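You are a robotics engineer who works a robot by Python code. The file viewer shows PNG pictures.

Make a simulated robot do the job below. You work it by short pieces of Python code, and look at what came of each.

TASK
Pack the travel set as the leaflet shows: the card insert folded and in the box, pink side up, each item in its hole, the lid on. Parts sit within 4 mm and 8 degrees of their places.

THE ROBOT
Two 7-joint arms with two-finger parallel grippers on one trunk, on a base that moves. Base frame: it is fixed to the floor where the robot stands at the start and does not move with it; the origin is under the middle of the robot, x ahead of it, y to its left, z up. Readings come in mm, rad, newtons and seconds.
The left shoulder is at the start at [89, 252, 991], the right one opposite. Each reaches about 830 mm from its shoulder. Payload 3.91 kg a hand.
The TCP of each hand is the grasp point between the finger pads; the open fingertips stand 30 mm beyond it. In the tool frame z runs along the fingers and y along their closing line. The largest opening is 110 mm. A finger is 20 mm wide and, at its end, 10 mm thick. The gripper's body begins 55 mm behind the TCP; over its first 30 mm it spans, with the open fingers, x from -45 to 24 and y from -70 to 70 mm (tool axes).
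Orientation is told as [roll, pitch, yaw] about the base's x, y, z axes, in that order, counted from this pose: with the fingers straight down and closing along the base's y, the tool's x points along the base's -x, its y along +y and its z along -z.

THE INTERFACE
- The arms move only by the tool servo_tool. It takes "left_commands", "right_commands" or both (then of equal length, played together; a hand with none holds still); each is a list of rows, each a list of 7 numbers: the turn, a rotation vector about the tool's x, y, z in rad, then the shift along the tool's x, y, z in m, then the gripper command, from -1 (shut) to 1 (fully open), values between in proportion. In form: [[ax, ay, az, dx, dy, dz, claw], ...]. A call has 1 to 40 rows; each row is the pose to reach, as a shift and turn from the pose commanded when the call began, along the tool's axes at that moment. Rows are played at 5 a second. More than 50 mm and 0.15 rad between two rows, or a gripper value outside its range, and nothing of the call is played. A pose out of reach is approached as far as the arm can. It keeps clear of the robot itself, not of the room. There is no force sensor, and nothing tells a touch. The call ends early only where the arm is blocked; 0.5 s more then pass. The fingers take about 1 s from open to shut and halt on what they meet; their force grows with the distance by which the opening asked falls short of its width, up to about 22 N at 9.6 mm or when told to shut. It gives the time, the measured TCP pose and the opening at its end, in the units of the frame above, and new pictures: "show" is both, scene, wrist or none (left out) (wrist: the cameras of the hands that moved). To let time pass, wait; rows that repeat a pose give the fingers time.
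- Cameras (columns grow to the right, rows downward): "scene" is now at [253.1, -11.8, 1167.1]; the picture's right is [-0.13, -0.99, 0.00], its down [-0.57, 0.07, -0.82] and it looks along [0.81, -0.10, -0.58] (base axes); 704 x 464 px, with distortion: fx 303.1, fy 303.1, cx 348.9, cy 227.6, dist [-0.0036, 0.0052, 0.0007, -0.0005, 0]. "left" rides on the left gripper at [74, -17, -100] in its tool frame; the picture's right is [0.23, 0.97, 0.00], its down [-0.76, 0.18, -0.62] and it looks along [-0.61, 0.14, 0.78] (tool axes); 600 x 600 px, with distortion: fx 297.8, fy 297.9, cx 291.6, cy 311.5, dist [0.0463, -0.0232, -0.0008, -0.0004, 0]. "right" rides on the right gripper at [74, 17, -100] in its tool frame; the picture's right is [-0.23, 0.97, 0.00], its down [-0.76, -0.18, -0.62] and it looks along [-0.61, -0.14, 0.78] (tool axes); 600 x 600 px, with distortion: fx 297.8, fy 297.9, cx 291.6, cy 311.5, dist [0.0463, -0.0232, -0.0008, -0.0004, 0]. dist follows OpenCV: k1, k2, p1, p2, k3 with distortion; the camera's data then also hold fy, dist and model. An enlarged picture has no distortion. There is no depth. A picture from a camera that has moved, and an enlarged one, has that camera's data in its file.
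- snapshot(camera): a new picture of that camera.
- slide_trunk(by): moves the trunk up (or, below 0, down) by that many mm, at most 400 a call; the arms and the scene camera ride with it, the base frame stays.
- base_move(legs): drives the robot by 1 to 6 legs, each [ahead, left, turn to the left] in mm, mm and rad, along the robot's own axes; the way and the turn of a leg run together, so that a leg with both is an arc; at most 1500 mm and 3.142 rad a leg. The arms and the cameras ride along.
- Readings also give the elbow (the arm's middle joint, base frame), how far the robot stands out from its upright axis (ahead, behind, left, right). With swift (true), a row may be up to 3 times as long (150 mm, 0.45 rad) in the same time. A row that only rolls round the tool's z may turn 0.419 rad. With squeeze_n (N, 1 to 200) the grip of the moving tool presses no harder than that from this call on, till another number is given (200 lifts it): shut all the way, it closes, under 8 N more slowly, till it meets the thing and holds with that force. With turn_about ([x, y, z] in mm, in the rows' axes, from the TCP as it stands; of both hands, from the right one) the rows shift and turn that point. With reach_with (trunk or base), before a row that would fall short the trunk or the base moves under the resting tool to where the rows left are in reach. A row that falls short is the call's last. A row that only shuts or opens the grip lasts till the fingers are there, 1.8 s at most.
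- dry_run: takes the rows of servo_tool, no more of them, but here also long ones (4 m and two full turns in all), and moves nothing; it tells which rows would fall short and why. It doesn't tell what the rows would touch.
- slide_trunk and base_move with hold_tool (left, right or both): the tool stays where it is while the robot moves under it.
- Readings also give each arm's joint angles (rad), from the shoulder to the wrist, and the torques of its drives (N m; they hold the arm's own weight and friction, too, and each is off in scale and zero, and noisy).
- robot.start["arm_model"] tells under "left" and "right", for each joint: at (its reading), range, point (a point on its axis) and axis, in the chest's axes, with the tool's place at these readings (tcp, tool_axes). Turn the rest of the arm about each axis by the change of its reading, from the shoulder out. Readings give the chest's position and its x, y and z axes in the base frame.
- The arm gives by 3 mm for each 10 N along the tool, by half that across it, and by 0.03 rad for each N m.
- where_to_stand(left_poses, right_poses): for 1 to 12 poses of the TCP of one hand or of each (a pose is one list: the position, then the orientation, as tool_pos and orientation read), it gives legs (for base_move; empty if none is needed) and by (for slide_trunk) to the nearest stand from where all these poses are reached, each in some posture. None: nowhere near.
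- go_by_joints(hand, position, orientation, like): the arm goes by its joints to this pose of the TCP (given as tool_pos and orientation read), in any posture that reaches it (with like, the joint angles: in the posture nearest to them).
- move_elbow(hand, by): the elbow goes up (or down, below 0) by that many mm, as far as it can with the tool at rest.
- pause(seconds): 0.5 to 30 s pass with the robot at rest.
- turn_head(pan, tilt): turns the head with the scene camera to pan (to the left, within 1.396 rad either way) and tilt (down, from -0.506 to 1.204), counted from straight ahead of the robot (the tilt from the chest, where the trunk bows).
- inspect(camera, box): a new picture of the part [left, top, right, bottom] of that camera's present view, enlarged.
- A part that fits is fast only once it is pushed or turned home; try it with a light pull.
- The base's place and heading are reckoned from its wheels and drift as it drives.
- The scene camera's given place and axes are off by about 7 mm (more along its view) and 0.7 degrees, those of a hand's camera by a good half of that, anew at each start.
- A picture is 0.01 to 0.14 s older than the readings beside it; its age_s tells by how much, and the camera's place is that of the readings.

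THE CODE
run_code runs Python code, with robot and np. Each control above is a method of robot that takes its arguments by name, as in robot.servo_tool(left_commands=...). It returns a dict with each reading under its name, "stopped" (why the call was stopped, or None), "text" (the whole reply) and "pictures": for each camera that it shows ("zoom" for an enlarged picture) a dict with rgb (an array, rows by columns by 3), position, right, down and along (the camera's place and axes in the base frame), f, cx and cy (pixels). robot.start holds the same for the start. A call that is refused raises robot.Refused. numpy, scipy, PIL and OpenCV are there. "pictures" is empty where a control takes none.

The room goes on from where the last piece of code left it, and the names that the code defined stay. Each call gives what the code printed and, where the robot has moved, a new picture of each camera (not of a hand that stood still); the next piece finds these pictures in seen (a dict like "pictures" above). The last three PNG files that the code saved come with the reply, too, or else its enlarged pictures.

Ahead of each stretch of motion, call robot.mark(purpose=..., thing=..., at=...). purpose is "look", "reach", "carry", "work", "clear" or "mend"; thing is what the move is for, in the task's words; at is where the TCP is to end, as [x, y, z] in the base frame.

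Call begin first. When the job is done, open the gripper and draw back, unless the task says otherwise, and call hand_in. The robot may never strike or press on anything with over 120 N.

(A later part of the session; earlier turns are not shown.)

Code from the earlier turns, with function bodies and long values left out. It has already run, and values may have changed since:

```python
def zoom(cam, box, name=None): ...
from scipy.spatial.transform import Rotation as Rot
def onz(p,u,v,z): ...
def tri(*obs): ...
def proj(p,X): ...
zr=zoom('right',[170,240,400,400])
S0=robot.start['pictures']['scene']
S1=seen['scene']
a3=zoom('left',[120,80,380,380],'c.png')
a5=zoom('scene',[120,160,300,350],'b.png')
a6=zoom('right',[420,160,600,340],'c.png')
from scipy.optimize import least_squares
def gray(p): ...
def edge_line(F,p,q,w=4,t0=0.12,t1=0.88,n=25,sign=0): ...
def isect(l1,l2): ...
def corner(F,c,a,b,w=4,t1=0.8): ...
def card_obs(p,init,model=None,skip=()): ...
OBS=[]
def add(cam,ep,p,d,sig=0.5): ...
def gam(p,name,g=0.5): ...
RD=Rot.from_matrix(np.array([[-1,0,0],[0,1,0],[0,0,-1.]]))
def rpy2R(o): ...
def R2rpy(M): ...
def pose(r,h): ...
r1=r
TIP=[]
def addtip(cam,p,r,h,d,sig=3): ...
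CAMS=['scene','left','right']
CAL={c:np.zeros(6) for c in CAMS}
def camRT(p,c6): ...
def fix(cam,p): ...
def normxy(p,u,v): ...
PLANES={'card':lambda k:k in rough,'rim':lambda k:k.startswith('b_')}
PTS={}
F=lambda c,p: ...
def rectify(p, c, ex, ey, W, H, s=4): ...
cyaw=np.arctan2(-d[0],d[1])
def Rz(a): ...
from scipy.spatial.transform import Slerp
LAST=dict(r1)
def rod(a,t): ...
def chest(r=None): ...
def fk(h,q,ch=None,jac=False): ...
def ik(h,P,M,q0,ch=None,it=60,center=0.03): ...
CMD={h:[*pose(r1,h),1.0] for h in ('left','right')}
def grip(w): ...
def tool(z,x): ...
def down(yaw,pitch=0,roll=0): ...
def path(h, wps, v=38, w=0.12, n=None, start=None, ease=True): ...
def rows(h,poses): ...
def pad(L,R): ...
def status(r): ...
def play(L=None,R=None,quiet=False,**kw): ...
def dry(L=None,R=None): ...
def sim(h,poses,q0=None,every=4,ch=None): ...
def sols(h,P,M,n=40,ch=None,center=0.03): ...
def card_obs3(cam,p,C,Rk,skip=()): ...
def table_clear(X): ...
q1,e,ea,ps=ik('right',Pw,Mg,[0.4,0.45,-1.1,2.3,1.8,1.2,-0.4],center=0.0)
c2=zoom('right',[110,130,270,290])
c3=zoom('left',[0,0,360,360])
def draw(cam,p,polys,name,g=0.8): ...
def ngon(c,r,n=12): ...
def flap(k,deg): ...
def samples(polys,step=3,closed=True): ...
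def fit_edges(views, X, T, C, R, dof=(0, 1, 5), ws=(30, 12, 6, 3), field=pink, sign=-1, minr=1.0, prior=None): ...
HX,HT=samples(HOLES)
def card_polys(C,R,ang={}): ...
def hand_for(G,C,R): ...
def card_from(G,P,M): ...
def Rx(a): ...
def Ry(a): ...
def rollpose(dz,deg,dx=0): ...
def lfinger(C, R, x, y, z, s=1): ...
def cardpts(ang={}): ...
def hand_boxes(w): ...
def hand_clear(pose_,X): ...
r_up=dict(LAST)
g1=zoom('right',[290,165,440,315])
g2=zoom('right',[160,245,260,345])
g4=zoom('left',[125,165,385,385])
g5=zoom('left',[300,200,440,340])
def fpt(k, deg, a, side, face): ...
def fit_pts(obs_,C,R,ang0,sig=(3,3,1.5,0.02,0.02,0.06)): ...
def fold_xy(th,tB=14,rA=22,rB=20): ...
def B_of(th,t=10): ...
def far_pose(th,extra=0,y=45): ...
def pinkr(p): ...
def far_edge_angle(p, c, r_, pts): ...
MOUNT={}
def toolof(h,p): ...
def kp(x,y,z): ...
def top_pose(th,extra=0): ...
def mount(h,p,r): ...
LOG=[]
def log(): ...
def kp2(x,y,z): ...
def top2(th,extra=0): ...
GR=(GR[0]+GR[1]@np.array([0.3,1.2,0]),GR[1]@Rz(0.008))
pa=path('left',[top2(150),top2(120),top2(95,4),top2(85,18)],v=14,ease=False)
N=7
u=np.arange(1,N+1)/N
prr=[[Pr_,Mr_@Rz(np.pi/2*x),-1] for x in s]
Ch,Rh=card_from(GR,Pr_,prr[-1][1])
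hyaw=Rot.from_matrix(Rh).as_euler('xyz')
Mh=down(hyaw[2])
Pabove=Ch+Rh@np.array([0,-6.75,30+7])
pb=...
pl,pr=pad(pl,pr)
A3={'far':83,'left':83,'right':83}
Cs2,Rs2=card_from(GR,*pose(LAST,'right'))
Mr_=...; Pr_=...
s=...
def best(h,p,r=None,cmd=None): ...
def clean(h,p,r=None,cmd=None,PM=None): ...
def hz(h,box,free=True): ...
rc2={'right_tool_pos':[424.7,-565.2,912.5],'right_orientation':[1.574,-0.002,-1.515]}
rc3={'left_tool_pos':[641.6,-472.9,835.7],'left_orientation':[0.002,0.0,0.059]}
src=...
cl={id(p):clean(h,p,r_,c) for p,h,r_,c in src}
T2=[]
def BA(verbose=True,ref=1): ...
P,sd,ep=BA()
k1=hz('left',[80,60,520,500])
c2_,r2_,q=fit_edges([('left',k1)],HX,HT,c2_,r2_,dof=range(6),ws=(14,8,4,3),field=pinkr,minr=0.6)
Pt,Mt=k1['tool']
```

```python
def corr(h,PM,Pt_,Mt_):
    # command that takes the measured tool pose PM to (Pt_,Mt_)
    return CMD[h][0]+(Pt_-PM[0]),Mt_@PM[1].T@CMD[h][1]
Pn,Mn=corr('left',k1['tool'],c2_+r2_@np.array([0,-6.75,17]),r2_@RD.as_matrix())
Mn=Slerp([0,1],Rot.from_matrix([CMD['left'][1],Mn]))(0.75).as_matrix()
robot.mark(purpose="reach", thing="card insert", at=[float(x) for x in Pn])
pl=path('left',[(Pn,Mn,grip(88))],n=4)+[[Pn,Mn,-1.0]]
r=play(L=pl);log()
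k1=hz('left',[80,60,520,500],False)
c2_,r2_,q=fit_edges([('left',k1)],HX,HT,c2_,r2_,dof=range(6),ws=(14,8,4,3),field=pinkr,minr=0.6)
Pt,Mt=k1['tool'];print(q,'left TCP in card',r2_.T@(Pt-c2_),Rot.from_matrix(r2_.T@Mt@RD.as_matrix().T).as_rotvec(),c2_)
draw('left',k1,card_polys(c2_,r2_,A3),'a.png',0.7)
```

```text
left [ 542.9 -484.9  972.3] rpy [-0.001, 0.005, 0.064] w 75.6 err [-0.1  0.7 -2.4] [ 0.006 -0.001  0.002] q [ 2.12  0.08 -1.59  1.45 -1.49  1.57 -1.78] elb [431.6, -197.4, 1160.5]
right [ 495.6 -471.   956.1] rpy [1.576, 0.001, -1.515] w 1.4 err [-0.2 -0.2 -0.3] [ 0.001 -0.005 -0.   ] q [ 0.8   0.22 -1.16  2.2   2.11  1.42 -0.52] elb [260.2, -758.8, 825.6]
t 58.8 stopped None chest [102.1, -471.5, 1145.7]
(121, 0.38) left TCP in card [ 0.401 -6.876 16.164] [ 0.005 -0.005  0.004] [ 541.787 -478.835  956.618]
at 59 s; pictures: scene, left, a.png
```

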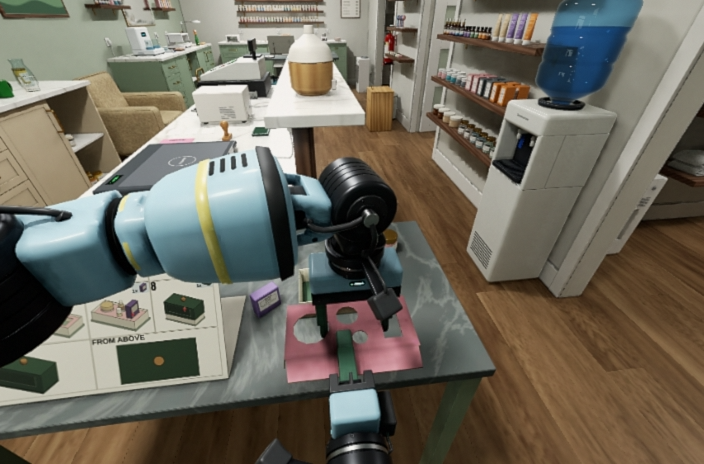

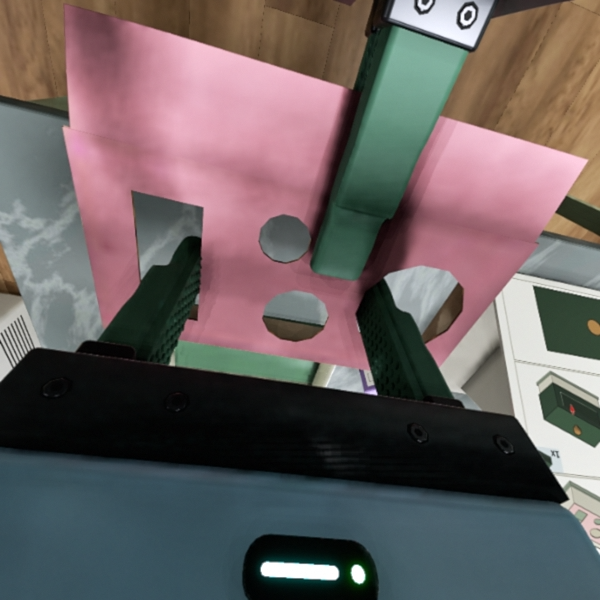

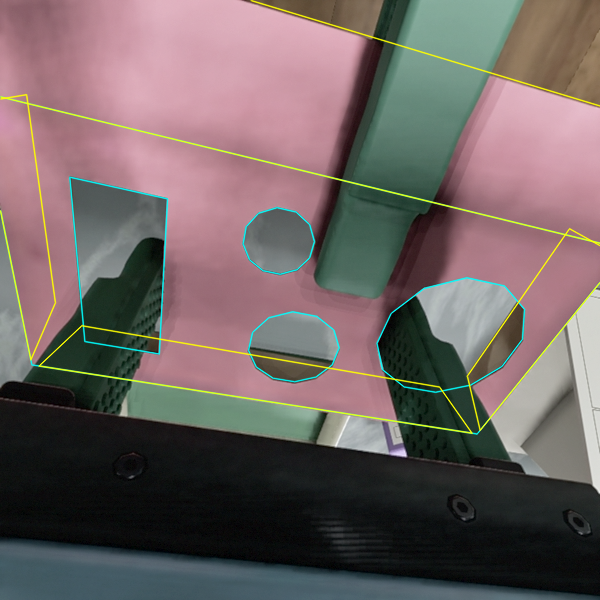

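```python
Ch,Rh=c2_.copy(),r2_.copy()
PR0,MR0=CMD['right'][0].copy(),CMD['right'][1].copy()
k0=Rh.T@(PR0-Ch);print('right TCP in card',k0)
k0[2]=-0.7;W=44
def near_pose(th,extra=0,dz=0):
    u,z=B_of(th,10);k=np.array([-44.7-u-extra-30,k0[1],z-10-W/2+dz]);return (PR0+Rz(cyaw)@(k-k0),MR0,grip(W))
pr=[[PR0,MR0,grip(14)]]+path('right',[(PR0+Rz(cyaw)@[-20,0,-2],None,grip(30)),near_pose(-18)],v=16,start=[PR0,MR0,grip(14)])
robot.mark(purpose="reach", thing="card insert, near long flap", at=[float(x) for x in pr[-1][0]])
r=play(R=pr)
def card_in_left(C,R,box=[80,60,520,500]):
    k=hz('left',box,False)
    c,r_,q=fit_edges([('left',k)],HX,HT,C,R,dof=range(6),ws=(14,8,4,3),field=pinkr,minr=0.6)
    Pt,Mt=k['tool'];print(q,'left TCP in card',r_.T@(Pt-c),Rot.from_matrix(r_.T@Mt@RD.as_matrix().T).as_rotvec(),c)
    return c,r_,k
c2_,r2_,k1=card_in_left(c2_,r2_)
draw('left',k1,card_polys(c2_,r2_,A3),'a.png',0.7)
k2=hz('right',[100,40,400,340]);draw('right',k2,card_polys(c2_,r2_,A3),'b.png',0.7)
```

```text
right TCP in card [-45.376  10.839  -0.544]
left [ 542.9 -484.8  972.3] rpy [-0.001, 0.005, 0.064] w 75.6 err [-0.1  0.8 -2.4] [ 0.006 -0.001  0.002] q [ 2.12  0.08 -1.59  1.45 -1.49  1.57 -1.78] elb [431.6, -197.4, 1160.5]
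right [ 443.8 -473.7  943.6] rpy [1.576, 0.003, -1.513] w 44.5 err [-1.9 -0.1  1.7] [ 0.003 -0.005  0.002] q [ 0.7   0.24 -1.27  2.26  1.97  1.46 -0.5 ] elb [226.7, -764.9, 819.7]
t 61.2 stopped None chest [102.0, -471.5, 1145.9]
(122, 0.35) left TCP in card [ 0.406 -6.851 16.133] [ 0.004 -0.003  0.004] [ 541.823 -478.79   956.654]
at 61 s; pictures: scene, right, a.png, b.png
```

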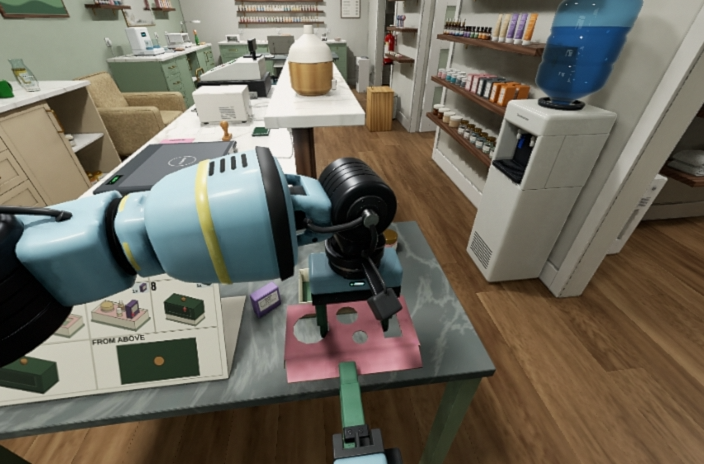

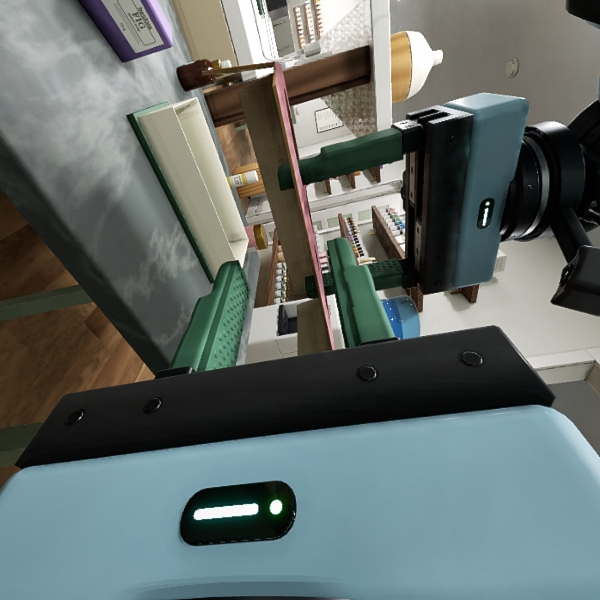

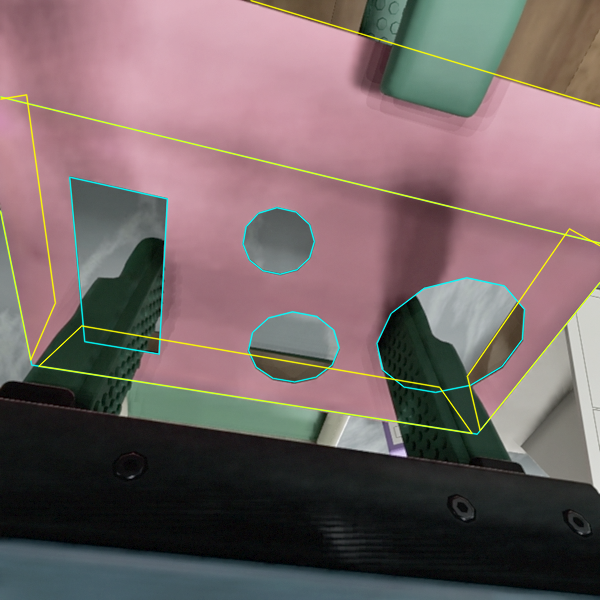

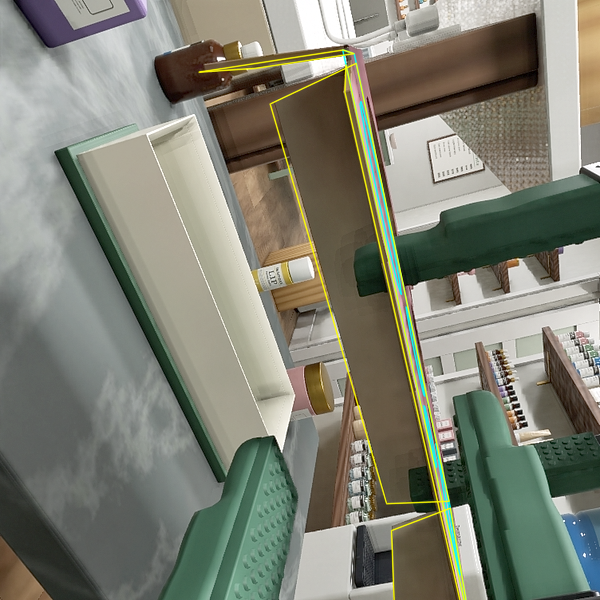

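```python
pr=path('right',[near_pose(t) for t in (0,20,40,60,75,90,105,120,135,150,160,168)],v=7)
robot.mark(purpose="work", thing="card insert, near long flap", at=[float(x) for x in pr[-1][0]])
r=play(R=pr);print(r['left_joint torques'],r['right_joint torques'])
c2_,r2_,k1=card_in_left(c2_,r2_)
A4=dict(A3,near=165)
draw('left',k1,card_polys(c2_,r2_,A4),'a.png',0.7)
k2=hz('right',[200,0,500,300]);draw('right',k2,card_polys(c2_,r2_,A4)[4:],'b.png',0.7)
```

```text
left [ 545.4 -486.2  973.9] rpy [-0.001, 0.005, 0.064] w 75.6 err [ 2.4 -0.6 -0.8] [ 0.006 -0.001  0.002] q [ 2.12  0.08 -1.59  1.45 -1.48  1.57 -1.78] elb [431.6, -197.4, 1160.5]
right [ 493.1 -470.8  916.9] rpy [1.576, 0.001, -1.513] w 43.8 err [ 0.   0.1 -1.2] [ 0.001 -0.005  0.002] q [ 0.76  0.26 -1.2   2.13  2.05  1.38 -0.4 ] elb [246.0, -770.7, 823.0]
t 64.2 stopped None chest [102.2, -471.6, 1145.3]
[19.68, 0.29, 6.91, 0.07, 0.34, 0.02, -0.2] [9.41, -4.38, 2.85, 7.81, -1.14, -0.72, -0.14]
(121, 0.35) left TCP in card [ 1.534 -6.825 16.598] [0.004 0.061 0.008] [ 543.646 -479.048  957.972]
at 64 s; pictures: scene, right, a.png, b.png
```

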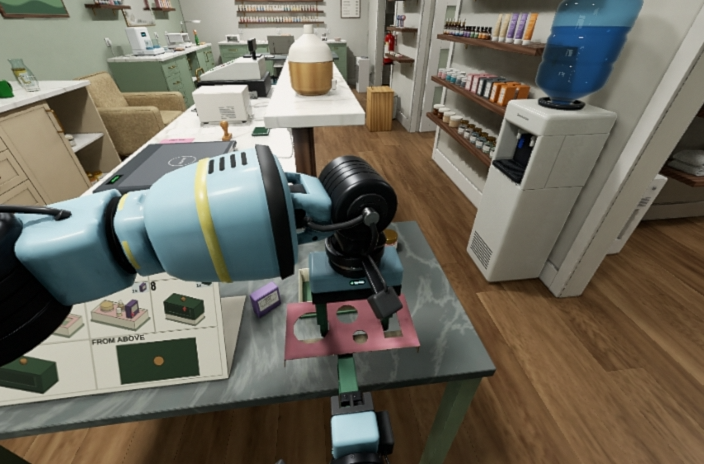

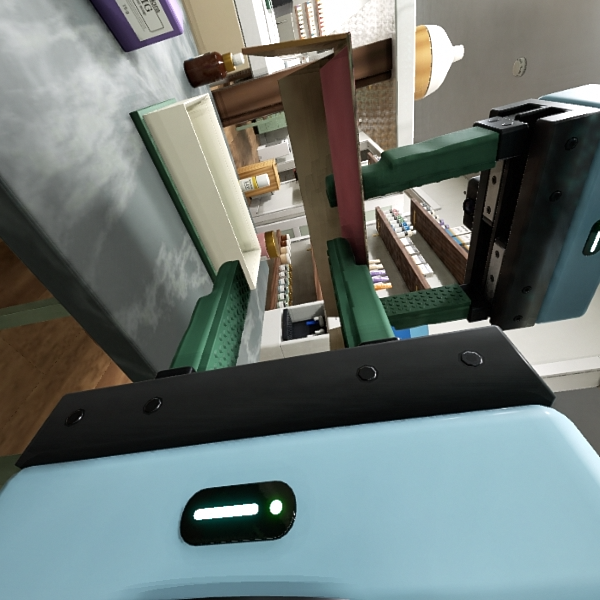

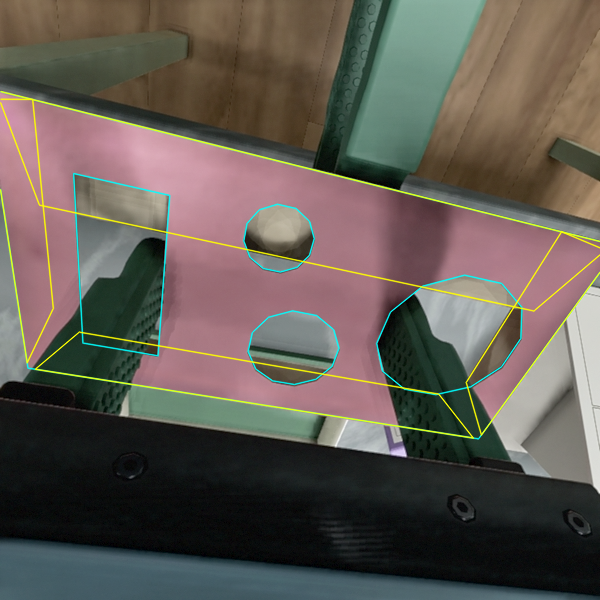

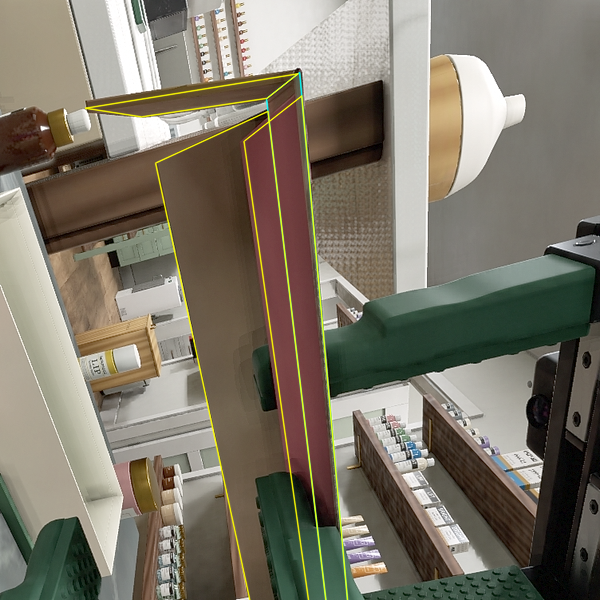

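```python
pr=path('right',[near_pose(150),near_pose(120),near_pose(92,3),near_pose(85,30,2)],v=14)
robot.mark(purpose="clear", thing="card insert", at=[float(x) for x in pr[-1][0]])
r=play(R=pr)
c2_,r2_,k1=card_in_left(c2_,r2_)
A4=dict(A3,near=83)
k2=hz('right',[100,20,400,320]);draw('right',k2,card_polys(c2_,r2_,A4)[4:],'b.png',0.7)
k3=zoom('scene',[270,280,440,392]);draw('scene',k3,card_polys(c2_,r2_,A4)[4:],'a.png',0.8)
FS=lambda p:fix('scene',p)
X,e=tri((FS(q1 if isinstance(q1,dict) else a5),*( (188,178) if isinstance(q1,dict) else (0,0))),(FS(seen['scene']),211,208)) if False else (None,None)
print('top right',tri((FS(S1),168,117),(FS(S0),474,98)),tri((FS(S1),168,117),(FS(S0),474,98),(FS(seen['scene']),211,208)))
print('bottom right',onz(FS(S1),194,349,799),'bottom left',onz(FS(S0),204,341,799))
```

```text
left [ 544.6 -485.6  973. ] rpy [-0.001, 0.005, 0.064] w 75.6 err [ 1.6 -0.  -1.7] [ 0.006 -0.001  0.002] q [ 2.12  0.08 -1.59  1.45 -1.48  1.57 -1.78] elb [431.6, -197.4, 1160.5]
right [ 434.9 -473.8  909.5] rpy [1.576, 0.001, -1.513] w 44.2 err [1.  0.4 0.2] [ 0.001 -0.005  0.002] q [ 0.67  0.28 -1.31  2.2   1.9   1.45 -0.4 ] elb [213.6, -776.8, 816.0]
t 66.1 stopped None chest [102.1, -471.6, 1145.4]
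(118, 0.29) left TCP in card [ 1.42  -6.988 16.586] [0.007 0.059 0.006] [ 542.934 -478.606  956.608]
top right (array([ 713.905, -256.146, 1062.225]), [0.5, 0.5]) (array([ 711.801, -256.627, 1060.928]), [1.3, 2.6, 3.7])
bottom right [ 561.475 -265.57   799.   ] bottom left [530.875 161.037 799.   ]
at 66 s; pictures: scene, right, b.png, a.png
```

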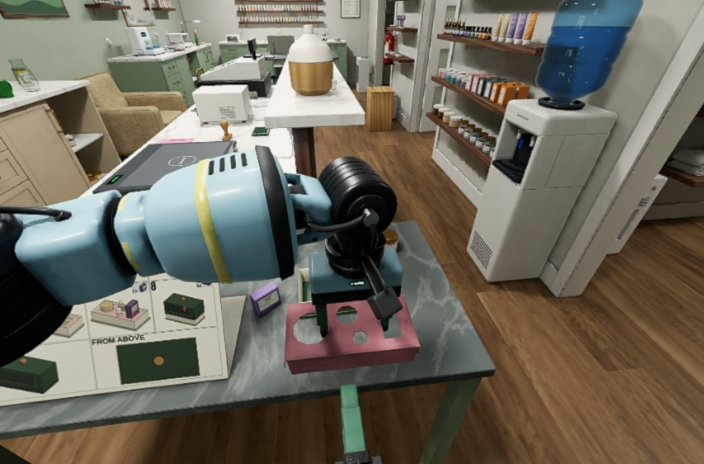

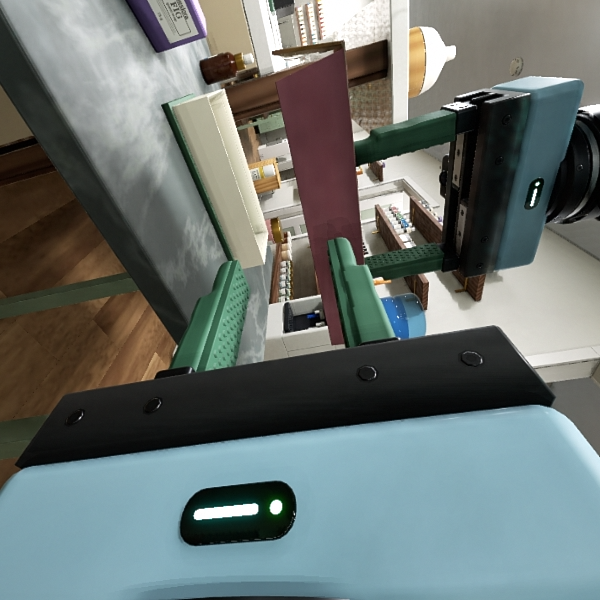

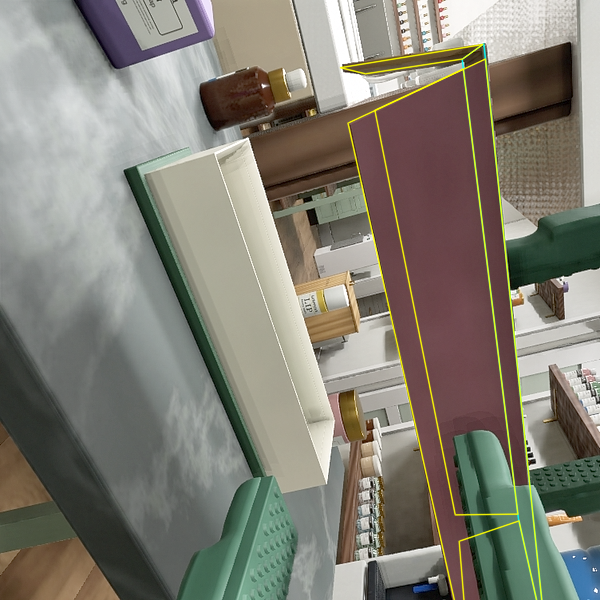

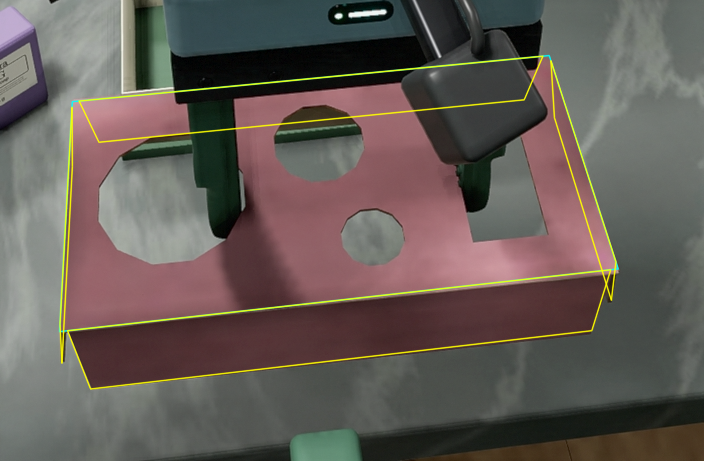

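```python
GL=(k1['tool'][1].T@(c2_-k1['tool'][0]),k1['tool'][1].T@r2_)
LF=np.array([[561,-266,799],[531,161,799],[683,171,1062],[713,-256,1062.]])
def leafpts(L=None):
    L=LF if L is None else L
    X=[L[0]*(1-a)*(1-b)+L[1]*a*(1-b)+L[2]*a*b+L[3]*(1-a)*b for a in np.linspace(0,1,44) for b in np.linspace(0,1,30)]
    return np.array(X)
LP=leafpts()
def segd(X,a,b):
    t=np.clip((X-a)@(b-a)/((b-a)@(b-a)+1e-9),0,1);return np.linalg.norm(X-a-t[:,None]*(b-a),axis=1).min()
def arm_clear(h,q,g,X,ch=None):
    P_,M_,J,ps=fk(h,q,ch,True);s,e,w=ps[1],ps[3],ps[5]
    return min(segd(X,s,e)-65,segd(X,e,e)-85,segd(X,e,w)-68,segd(X,w,P_-M_[:,2]*130)-58),hand_clear((P_,M_,g),X)
def simc(h,poses,q0=None,ch=None,every=3,X=None,center=0.0):
    q=np.array(q0 if q0 is not None else LAST[h+'_joint angles']);X=LP if X is None else X;out=[]
    for i,(P_,M_,g) in enumerate(poses):
        q,e,ea,ps=ik(h,P_,M_,q,ch,it=12,center=center);c=arm_clear(h,q,g,X,ch);out.append(c)
        if every and (i%every==0 or i==len(poses)-1 or e>2): print(h,i,np.round(P_),np.round(q,2),'e',round(e,1),'elb',np.round(ps[3]),'clear',np.round(c))
    return q,np.min(out,0)
def chest_at(dx,dy,dz=0):
    c,A=chest();Hd=Rz(0.075)
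    return c+Hd@np.array([dx-0.21*dz,dy,0.95*dz]),Hd@Ry(-0.0012*dz)@Hd.T@A
BC=np.mean([P[k] for k in ('b_fl','b_fr','b_nl','b_nr')],0);BY=0.0796;RB=Rz(BY);print(BC)
for dz in (0,100):
  for dx,dy in ((120,0),(160,0),(215,0)):
    ch1=chest_at(0,0,dz);q,_,_,_=ik('left',*CMD['left'][:2],LAST['left_joint angles'],ch1,center=0)
    ch=chest_at(dx,dy,dz);st=[CMD['left'][0]+Rz(0.075)@[dx,dy,0],CMD['left'][1],0.4]
    print('---',dx,dy,dz);qq,c=simc('left',[st]+path('left',[(BC+[0,-7,10],down(BY),0.4)],start=st),q,ch,every=20)
ch=chest_at(215,130,100)
for yaw in (-90,-45,0,45,90):
    q,e,ea,ps=ik('right',np.array([898,-601,870.]),down(np.radians(yaw)),[1.5,0.3,-1.5,1.2,1.5,1.5,0],ch,center=0.01);print(yaw,np.round(q,2),round(e,1),np.round(ps[3]))
```

```text
[ 741.83  -476.621  845.005]
--- 120 0 0
left 0 [ 663. -477.  975.] [ 2.12  0.08 -1.59  1.46 -1.48  1.57 -1.78] e 0.0 elb [ 553. -187. 1162.] clear [ 92. 145.]
left 6 [ 742. -484.  855.] [ 1.92 -0.1  -1.7   0.96 -1.6   1.41 -2.07] e 0.0 elb [ 550. -247. 1095.] clear [ 48. 159.]
--- 160 0 0
left 0 [ 703. -474.  975.] [ 2.12  0.08 -1.59  1.46 -1.48  1.57 -1.78] e 0.0 elb [ 593. -184. 1162.] clear [ 65. 144.]
left 6 [ 742. -484.  855.] [ 1.93 -0.02 -1.71  1.2  -1.62  1.4  -1.91] e 0.0 elb [ 592. -219. 1097.] clear [ 18. 159.]
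--- 215 0 0
left 0 [ 757. -469.  975.] [ 2.12  0.08 -1.59  1.46 -1.48  1.57 -1.78] e 0.0 elb [ 648. -180. 1162.] clear [ 32. 143.]
left 6 [ 742. -484.  855.] [ 1.94  0.04 -1.73  1.45 -1.65  1.4  -1.71] e 0.0 elb [ 647. -195. 1100.] clear [-19. 159.]
--- 120 0 100
left 0 [ 663. -477.  975.] [ 1.87  0.05 -1.72  1.35 -1.57  1.41 -1.85] e 0.0 elb [ 534. -199. 1214.] clear [121. 145.]
left 6 [ 742. -484.  855.] [ 1.63 -0.27 -1.77  0.51 -1.61  1.27 -2.32] e 0.0 elb [ 506. -307. 1138.] clear [ 98. 159.]
--- 160 0 100
left 0 [ 703. -474.  975.] [ 1.87  0.05 -1.72  1.35 -1.57  1.41 -1.85] e 0.0 elb [ 574. -196. 1214.] clear [ 98. 144.]
left 6 [ 742. -484.  855.] [ 1.66 -0.13 -1.81  0.9  -1.65  1.25 -2.06] e 0.0 elb [ 559. -255. 1143.] clear [ 60. 159.]
--- 215 0 100
left 0 [ 757. -469.  975.] [ 1.87  0.05 -1.72  1.35 -1.57  1.41 -1.85] e 0.0 elb [ 629. -192. 1214.] clear [ 76. 143.]
left 6 [ 742. -484.  855.] [ 1.68 -0.03 -1.84  1.22 -1.71  1.24 -1.83] e 0.0 elb [ 618. -220. 1148.] clear [ 23. 159.]
-90 [ 1.3  -0.19  0.74  0.92  2.46  1.65 -1.92] 0.0 [ 602. -514. 1060.]
-45 [ 1.25 -0.11  0.53  0.92  2.66  1.7  -2.62] 0.0 [ 597. -534. 1047.]
0 [ 1.84  0.5  -2.11  0.92  1.89 -1.08  0.43] 0.0 [ 636. -690. 1196.]
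45 [ 1.76  0.53 -1.9   0.92  1.71 -1.17 -0.33] 0.0 [ 630. -699. 1177.]
90 [ 1.86  0.49 -2.14  0.92 -1.22  1.07  2.  ] 0.0 [ 637. -689. 1198.]
at 66 s; pictures: none, as the robot has not moved
```

```python
for dx,dy in ((100,0),(100,-30),(110,-30),(90,-40)):
    ch=chest_at(dx,dy,0);st=[CMD['left'][0]+Rz(0.075)@[dx,dy,0],CMD['left'][1],0.4]
    qq,c=simc('left',[st]+path('left',[(BC+[0,-7,10],down(BY),0.4)],start=st),None,ch,every=0);print(dx,dy,np.round(qq,2),np.round(c))
def drive(legs,**kw):
    b0=np.array(LAST['robot x, y, heading']);r=robot.base_move(legs=legs,**kw);LAST.update({k:v for k,v in r.items() if k!='pictures'})
    b1=np.array(r['robot x, y, heading']);R_=Rz(b1[2]-b0[2])
    for h in CMD:
        if kw.get('hold_tool') in (h,'both'): continue
        CMD[h][0]=np.r_[b1[:2],0]+R_@(CMD[h][0]-np.r_[b0[:2],0]);CMD[h][1]=R_@CMD[h][1]
    print('base',b0,b1,r['stands out']);status(r);return r
robot.mark(purpose="carry", thing="card insert", at=[645,-505,974])
r=drive([[100,-30,0]])
m1=zoom('scene',[235,240,435,372])
m2=hz('right',[100,0,400,300])
m3=hz('left',[80,60,520,500])
```

```text
100 0 [ 1.92 -0.15 -1.69  0.8  -1.59  1.42 -2.17] [ 65. 146.]
100 -30 [ 1.92 -0.04 -1.69  0.94 -1.6   1.41 -2.14] [ 61. 159.]
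110 -30 [ 1.93 -0.02 -1.69  1.01 -1.6   1.41 -2.1 ] [ 53. 159.]
90 -40 [ 1.92 -0.04 -1.69  0.91 -1.59  1.41 -2.19] [ 68. 159.]
base [  55.4   -474.7      0.075] [ 155.3   -497.5      0.073] [532.0, 291.0, 317.0, 385.0]
left [ 645.6 -509.3  972.6] rpy [-0.002, 0.007, 0.063] w 75.6 err [ 2.7  0.1 -2.1] [0.005 0.001 0.003] q [ 2.12  0.08 -1.59  1.45 -1.48  1.57 -1.78] elb [532.6, -220.8, 1160.9]
right [ 536.  -497.5  908.3] rpy [1.573, 0.0, -1.514] w 44.2 err [ 2.2  0.3 -1. ] [ 0.    -0.002  0.003] q [ 0.67  0.28 -1.31  2.2   1.9   1.45 -0.4 ] elb [314.8, -804.0, 816.8]
t 67.6 stopped None chest [204.5, -492.9, 1145.3]
at 68 s; pictures: scene, right, left, 185_zoom.png, 186_zoom.png, 187_zoom.png
```

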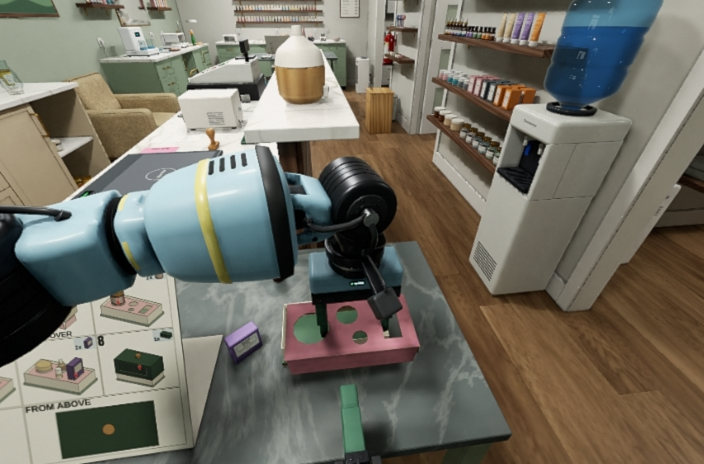

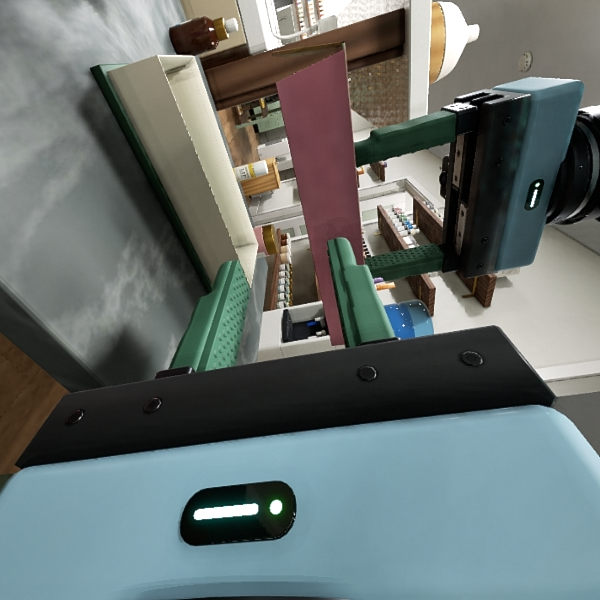

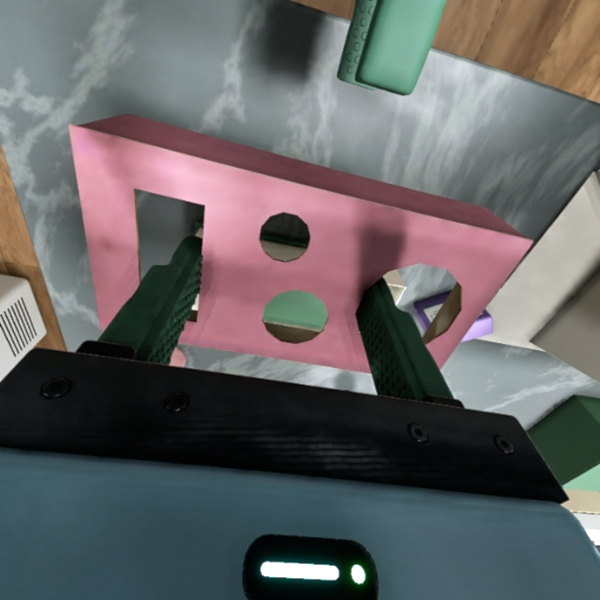

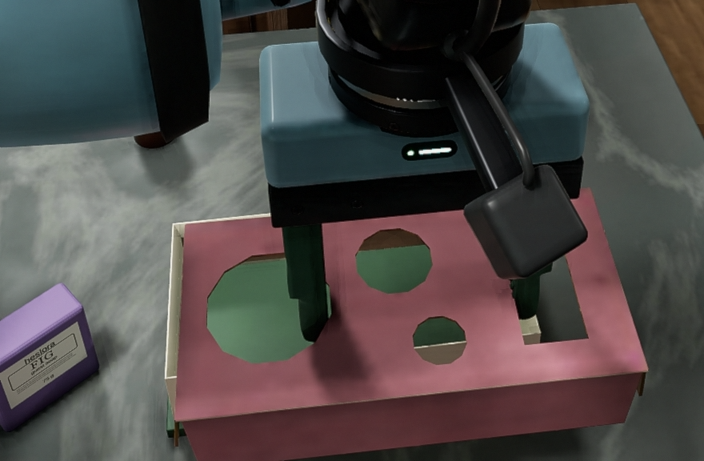

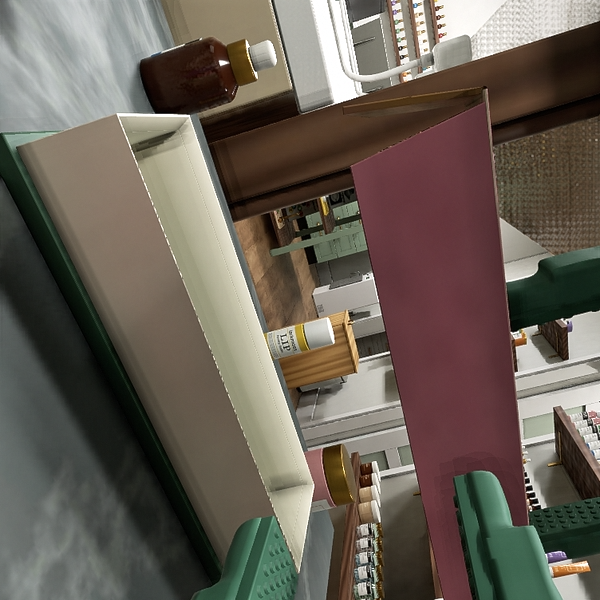

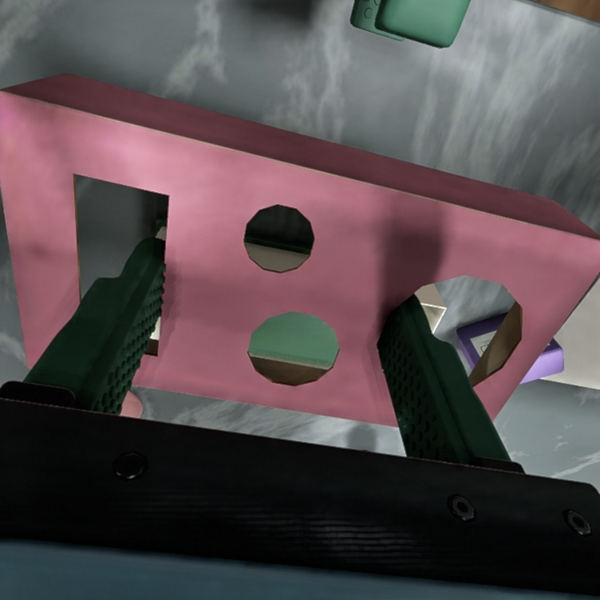

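```python
BX,BYH=49.93,95.95
BRIM={'nl':(-BX,BYH,0),'fl':(BX,BYH,0),'fr':(BX,-BYH,0),'nr':(-BX,-BYH,0)}
def fit_box(obs_,C,yaw,model=BRIM,sz=0.7):
    def res(x):
        return np.r_[np.concatenate([(proj(fix(cam,p),C+x[:3]+Rz(yaw+x[3]/100)@np.array(model[k] if isinstance(k,str) else k,float))[0]-uv)/p['f']*np.linalg.norm(C-p['position']) for cam,p,k,uv in obs_]),x[2]/sz*0.5]
    s=least_squares(res,np.zeros(4));print('box shift',s.x,'res mm',np.round(s.fun,1));return C+s.x[:3],yaw+s.x[3]/100
ob=[('left',m3,'nl',(446,308)),('right',m2,'nl',(117,114)),('right',m2,'fl',(190,115)),('right',m2,'fr',(314,484)),('right',m2,'nr',(299,572)),('scene',m1,'nl',(164,378)),('scene',m1,'fl',(172,223))]
BC2,BY2=fit_box(ob,BC,BY);print(BC2,BY2)
n1=hz('left',[480,350,600,470]);gam(n1,'a.png',0.6)
n2=zoom('scene',[60,275,190,400]);gam(n2,'b.png',0.9)
n3=hz('right',[150,0,260,110]);gam(n3,'c.png',0.7)
```

```text
box shift [ 0.583 -1.012  0.655  0.151] res mm [-0.4  0.1  0.2 -0.6 -0.4 -0.7 -0.1  0.2 -0.2  0.3  1.   0.   0.6 -0.
  0.5]
[ 742.413 -477.632  845.66 ] 0.08110627156196995
at 68 s; pictures: a.png, b.png, c.png
```

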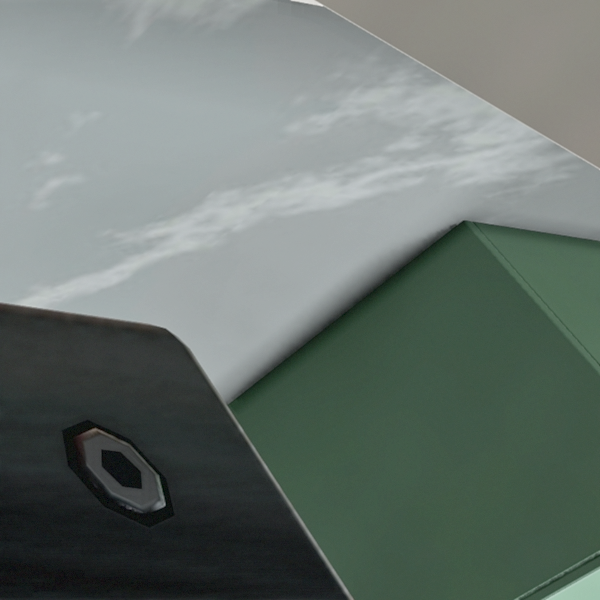

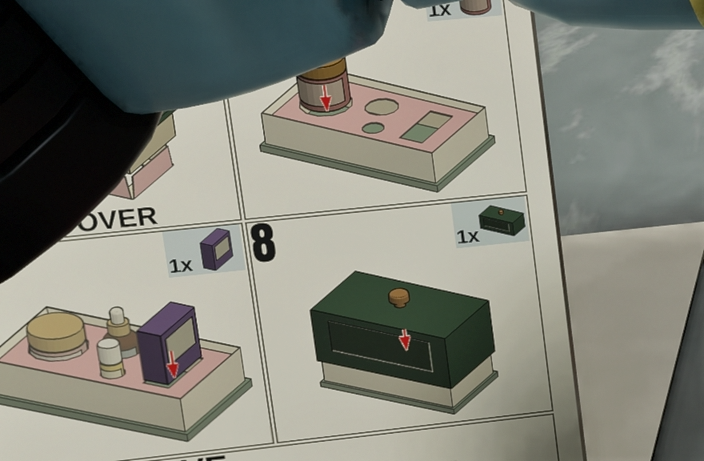

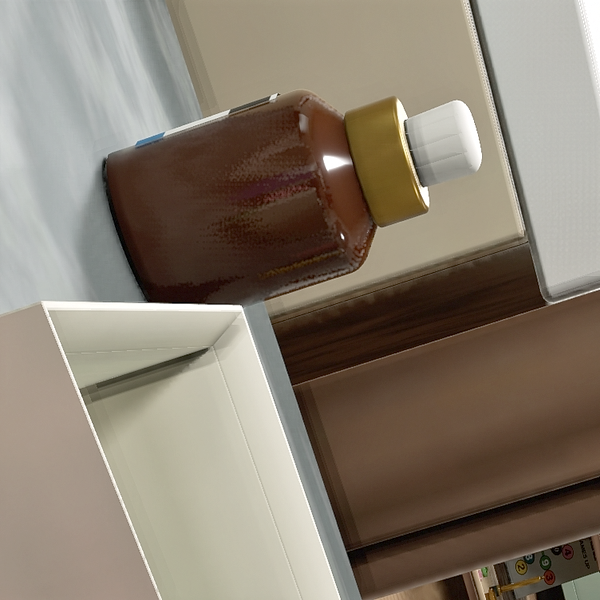

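```python
BC=BC2.copy();BC[2]=845.4;BY=BY2;RB=Rz(BY)
DL=np.zeros(3)
def ins(ox,oy,oz,beta=0,alpha=0,g=-1):
    R_=RB@Rx(-np.radians(alpha))@Ry(-np.radians(beta));C_=BC+RB@np.array([ox,oy,oz])-R_@np.array([0,0,-31.8])
    P_,M_=hand_for(GL,C_,R_);return (P_+DL,M_,g)
pl=path('left',[ins(-30,-10,62,4.5,1.5),ins(2,-4,28,5.5,3),ins(4,-4,16,5.5,3)],v=26)
simc('left',pl);dry(L=pl+path('left',[ins(0,0,-38)],start=pl[-1]))
robot.mark(purpose="carry", thing="card insert", at=[float(x) for x in ins(0,0,-38)[0]])
r=play(L=pl)
def box_polys(C=None,yaw=None):
    C=BC if C is None else C;R_=RB if yaw is None else Rz(yaw)
    return [(C+np.array(list(BRIM.values()))@R_.T,(255,0,0))]
c2_,r2_,k1=card_in_left(*card_from(GL,*CMD['left'][:2]))
print('tips centre in box',RB.T@(c2_+r2_@[0,0,-31.8]-BC),np.degrees(Rot.from_matrix(RB.T@r2_).as_rotvec()))
m1=zoom('scene',[265,280,415,380]);draw('scene',m1,card_polys(c2_,r2_,A4)[4:]+box_polys(),'a.png')
m2=hz('right',[90,20,350,300]);draw('right',m2,card_polys(c2_,r2_,A4)[4:]+box_polys(),'b.png')
m3=hz('left',[0,0,600,450]);draw('left',m3,card_polys(c2_,r2_,A4)[4:]+box_polys(),'c.png')
```

```text
left 0 [ 649. -508.  975.] [ 2.12  0.08 -1.59  1.44 -1.49  1.56 -1.79] e 0.0 elb [ 536. -220. 1162.] clear [114. 176.]
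left 3 [ 706. -497.  959.] [ 2.09  0.04 -1.61  1.22 -1.52  1.53 -1.95] e 0.0 elb [ 537. -233. 1151.] clear [ 94. 166.]
left 6 [ 743. -486.  916.] [ 2.01  0.01 -1.63  1.05 -1.57  1.44 -2.08] e 0.0 elb [ 538. -242. 1126.] clear [ 69. 154.]
left 7 [ 744. -486.  910.] [ 2.01  0.01 -1.64  1.05 -1.58  1.44 -2.09] e 0.0 elb [ 538. -243. 1123.] clear [ 68. 154.]
dry: every row is in reach
left [ 746.9 -485.1  907.3] rpy [-0.041, -0.035, 0.091] w 75.6 err [ 3.   0.9 -2.7] [0.004 0.002 0.002] q [ 2.    0.   -1.64  1.02 -1.58  1.44 -2.1 ] elb [537.3, -243.7, 1121.6]
right [ 535.7 -497.4  908.7] rpy [1.573, 0.002, -1.514] w 44.2 err [ 1.9  0.4 -0.6] [ 0.002 -0.002  0.003] q [ 0.67  0.28 -1.31  2.2   1.9   1.45 -0.4 ] elb [316.3, -803.8, 815.4]
t 69.5 stopped None chest [204.1, -492.9, 1145.4]
(115, 0.43) left TCP in card [ 1.084 -7.071 16.573] [0.009 0.053 0.009] [ 746.159 -478.835  891.339]
tips centre in box [ 6.483 -3.039 14.304] [-2.779 -5.137  0.107]
at 70 s; pictures: scene, left, a.png, b.png, c.png
```

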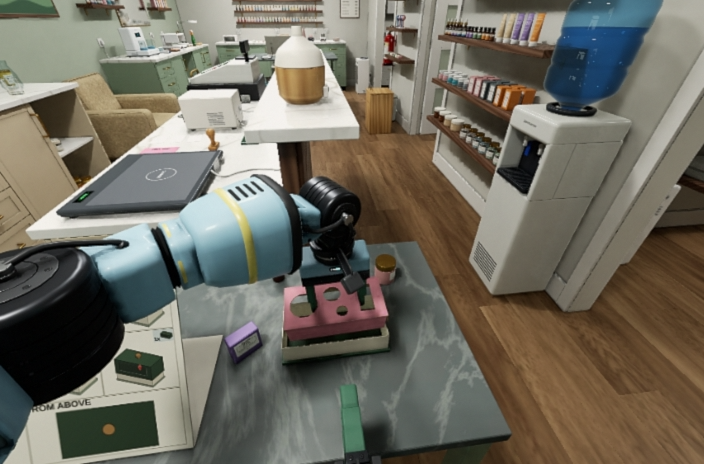

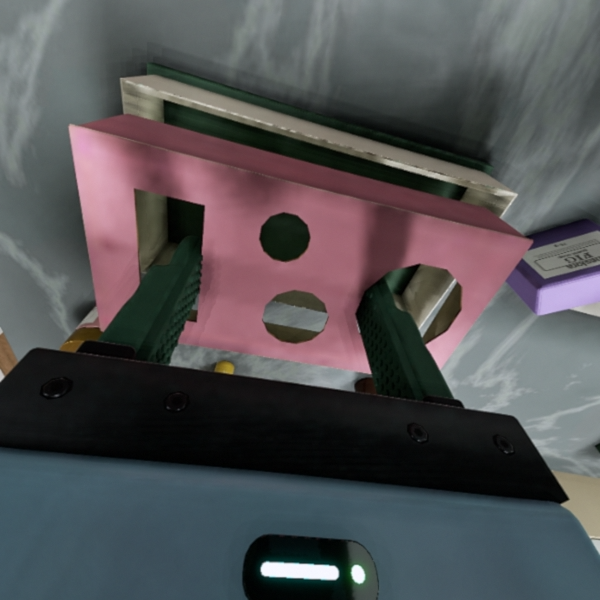

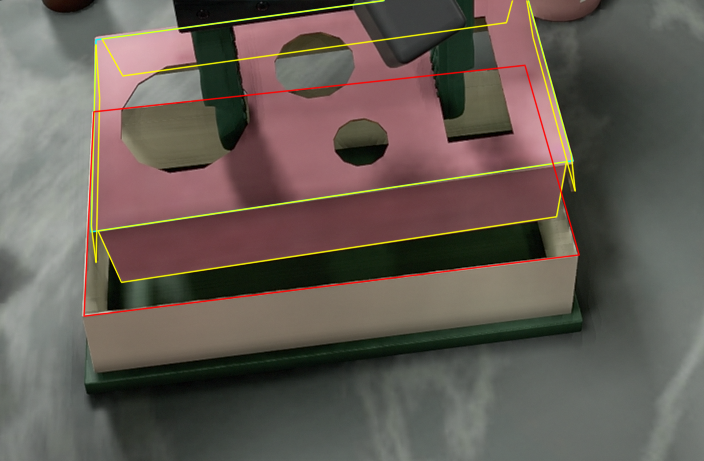

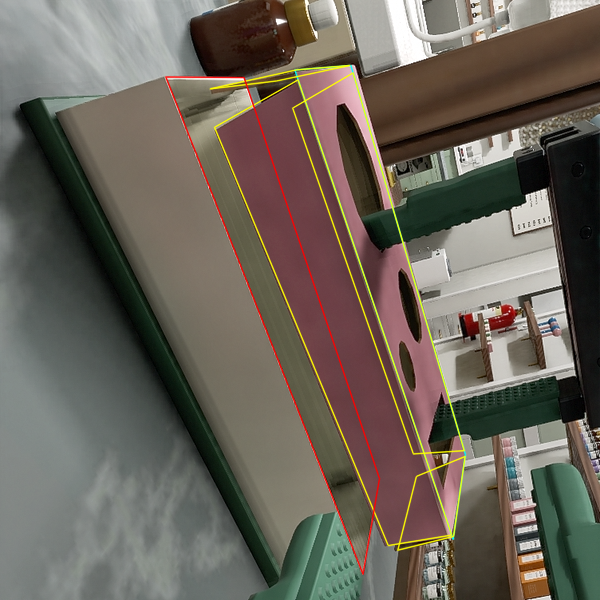

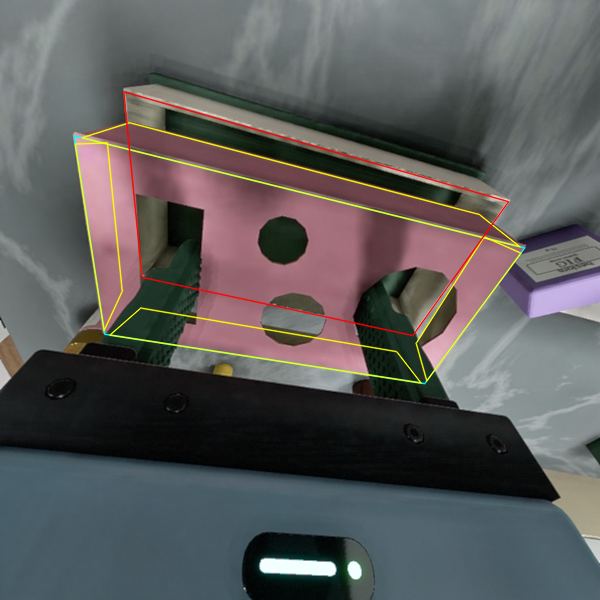

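```python
DL=-RB@np.array([2.3,0.9,-1.6])
pl=path('left',[ins(4.5,-4.5,7,5.8,3.2),ins(3,-3,4,5.8,3.2),ins(-3,3,3.8,5.8,3.2)],v=5)
robot.mark(purpose="carry", thing="card insert", at=[float(x) for x in ins(0,0,-38)[0]])
r=play(L=pl)
def look_ins(ang):
    global c2_,r2_,k1,m1,m2
    c2_,r2_,k1=card_in_left(*card_from(GL,*CMD['left'][:2]))
    print('tips centre in box',RB.T@(c2_+r2_@[0,0,-31.8]-BC),np.degrees(Rot.from_matrix(RB.T@r2_).as_rotvec()))
    m1=zoom('scene',[265,280,415,380]);draw('scene',m1,card_polys(c2_,r2_,ang)[4:]+box_polys(),'a.png')
    m2=hz('right',[90,20,350,300]);draw('right',m2,box_polys(),'b.png')
look_ins({'far':83,'right':83,'near':95,'left':95})
m3=hz('right',[140,30,260,150]);gam(m3,'c.png',0.8)
```

```text
left [ 735.9 -479.6  898.6] rpy [-0.041, -0.045, 0.09] w 75.6 err [ 2.1  0.9 -0.8] [ 0.008 -0.002  0.001] q [ 1.99  0.04 -1.65  1.12 -1.6   1.42 -2.05] elb [535.5, -235.1, 1118.5]
right [ 535.7 -497.6  908.6] rpy [1.573, 0.001, -1.514] w 44.2 err [ 1.9  0.2 -0.7] [ 0.001 -0.002  0.003] q [ 0.67  0.28 -1.31  2.2   1.9   1.45 -0.4 ] elb [316.3, -803.8, 815.4]
t 71.0 stopped None chest [204.1, -493.0, 1145.4]
(118, 0.34) left TCP in card [ 1.066 -7.054 16.628] [0.008 0.053 0.01 ] [ 735.971 -473.762  881.82 ]
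tips centre in box [-3.     2.839  4.809] [-2.78  -5.61  -0.007]
at 71 s; pictures: scene, left, a.png, b.png, c.png
```

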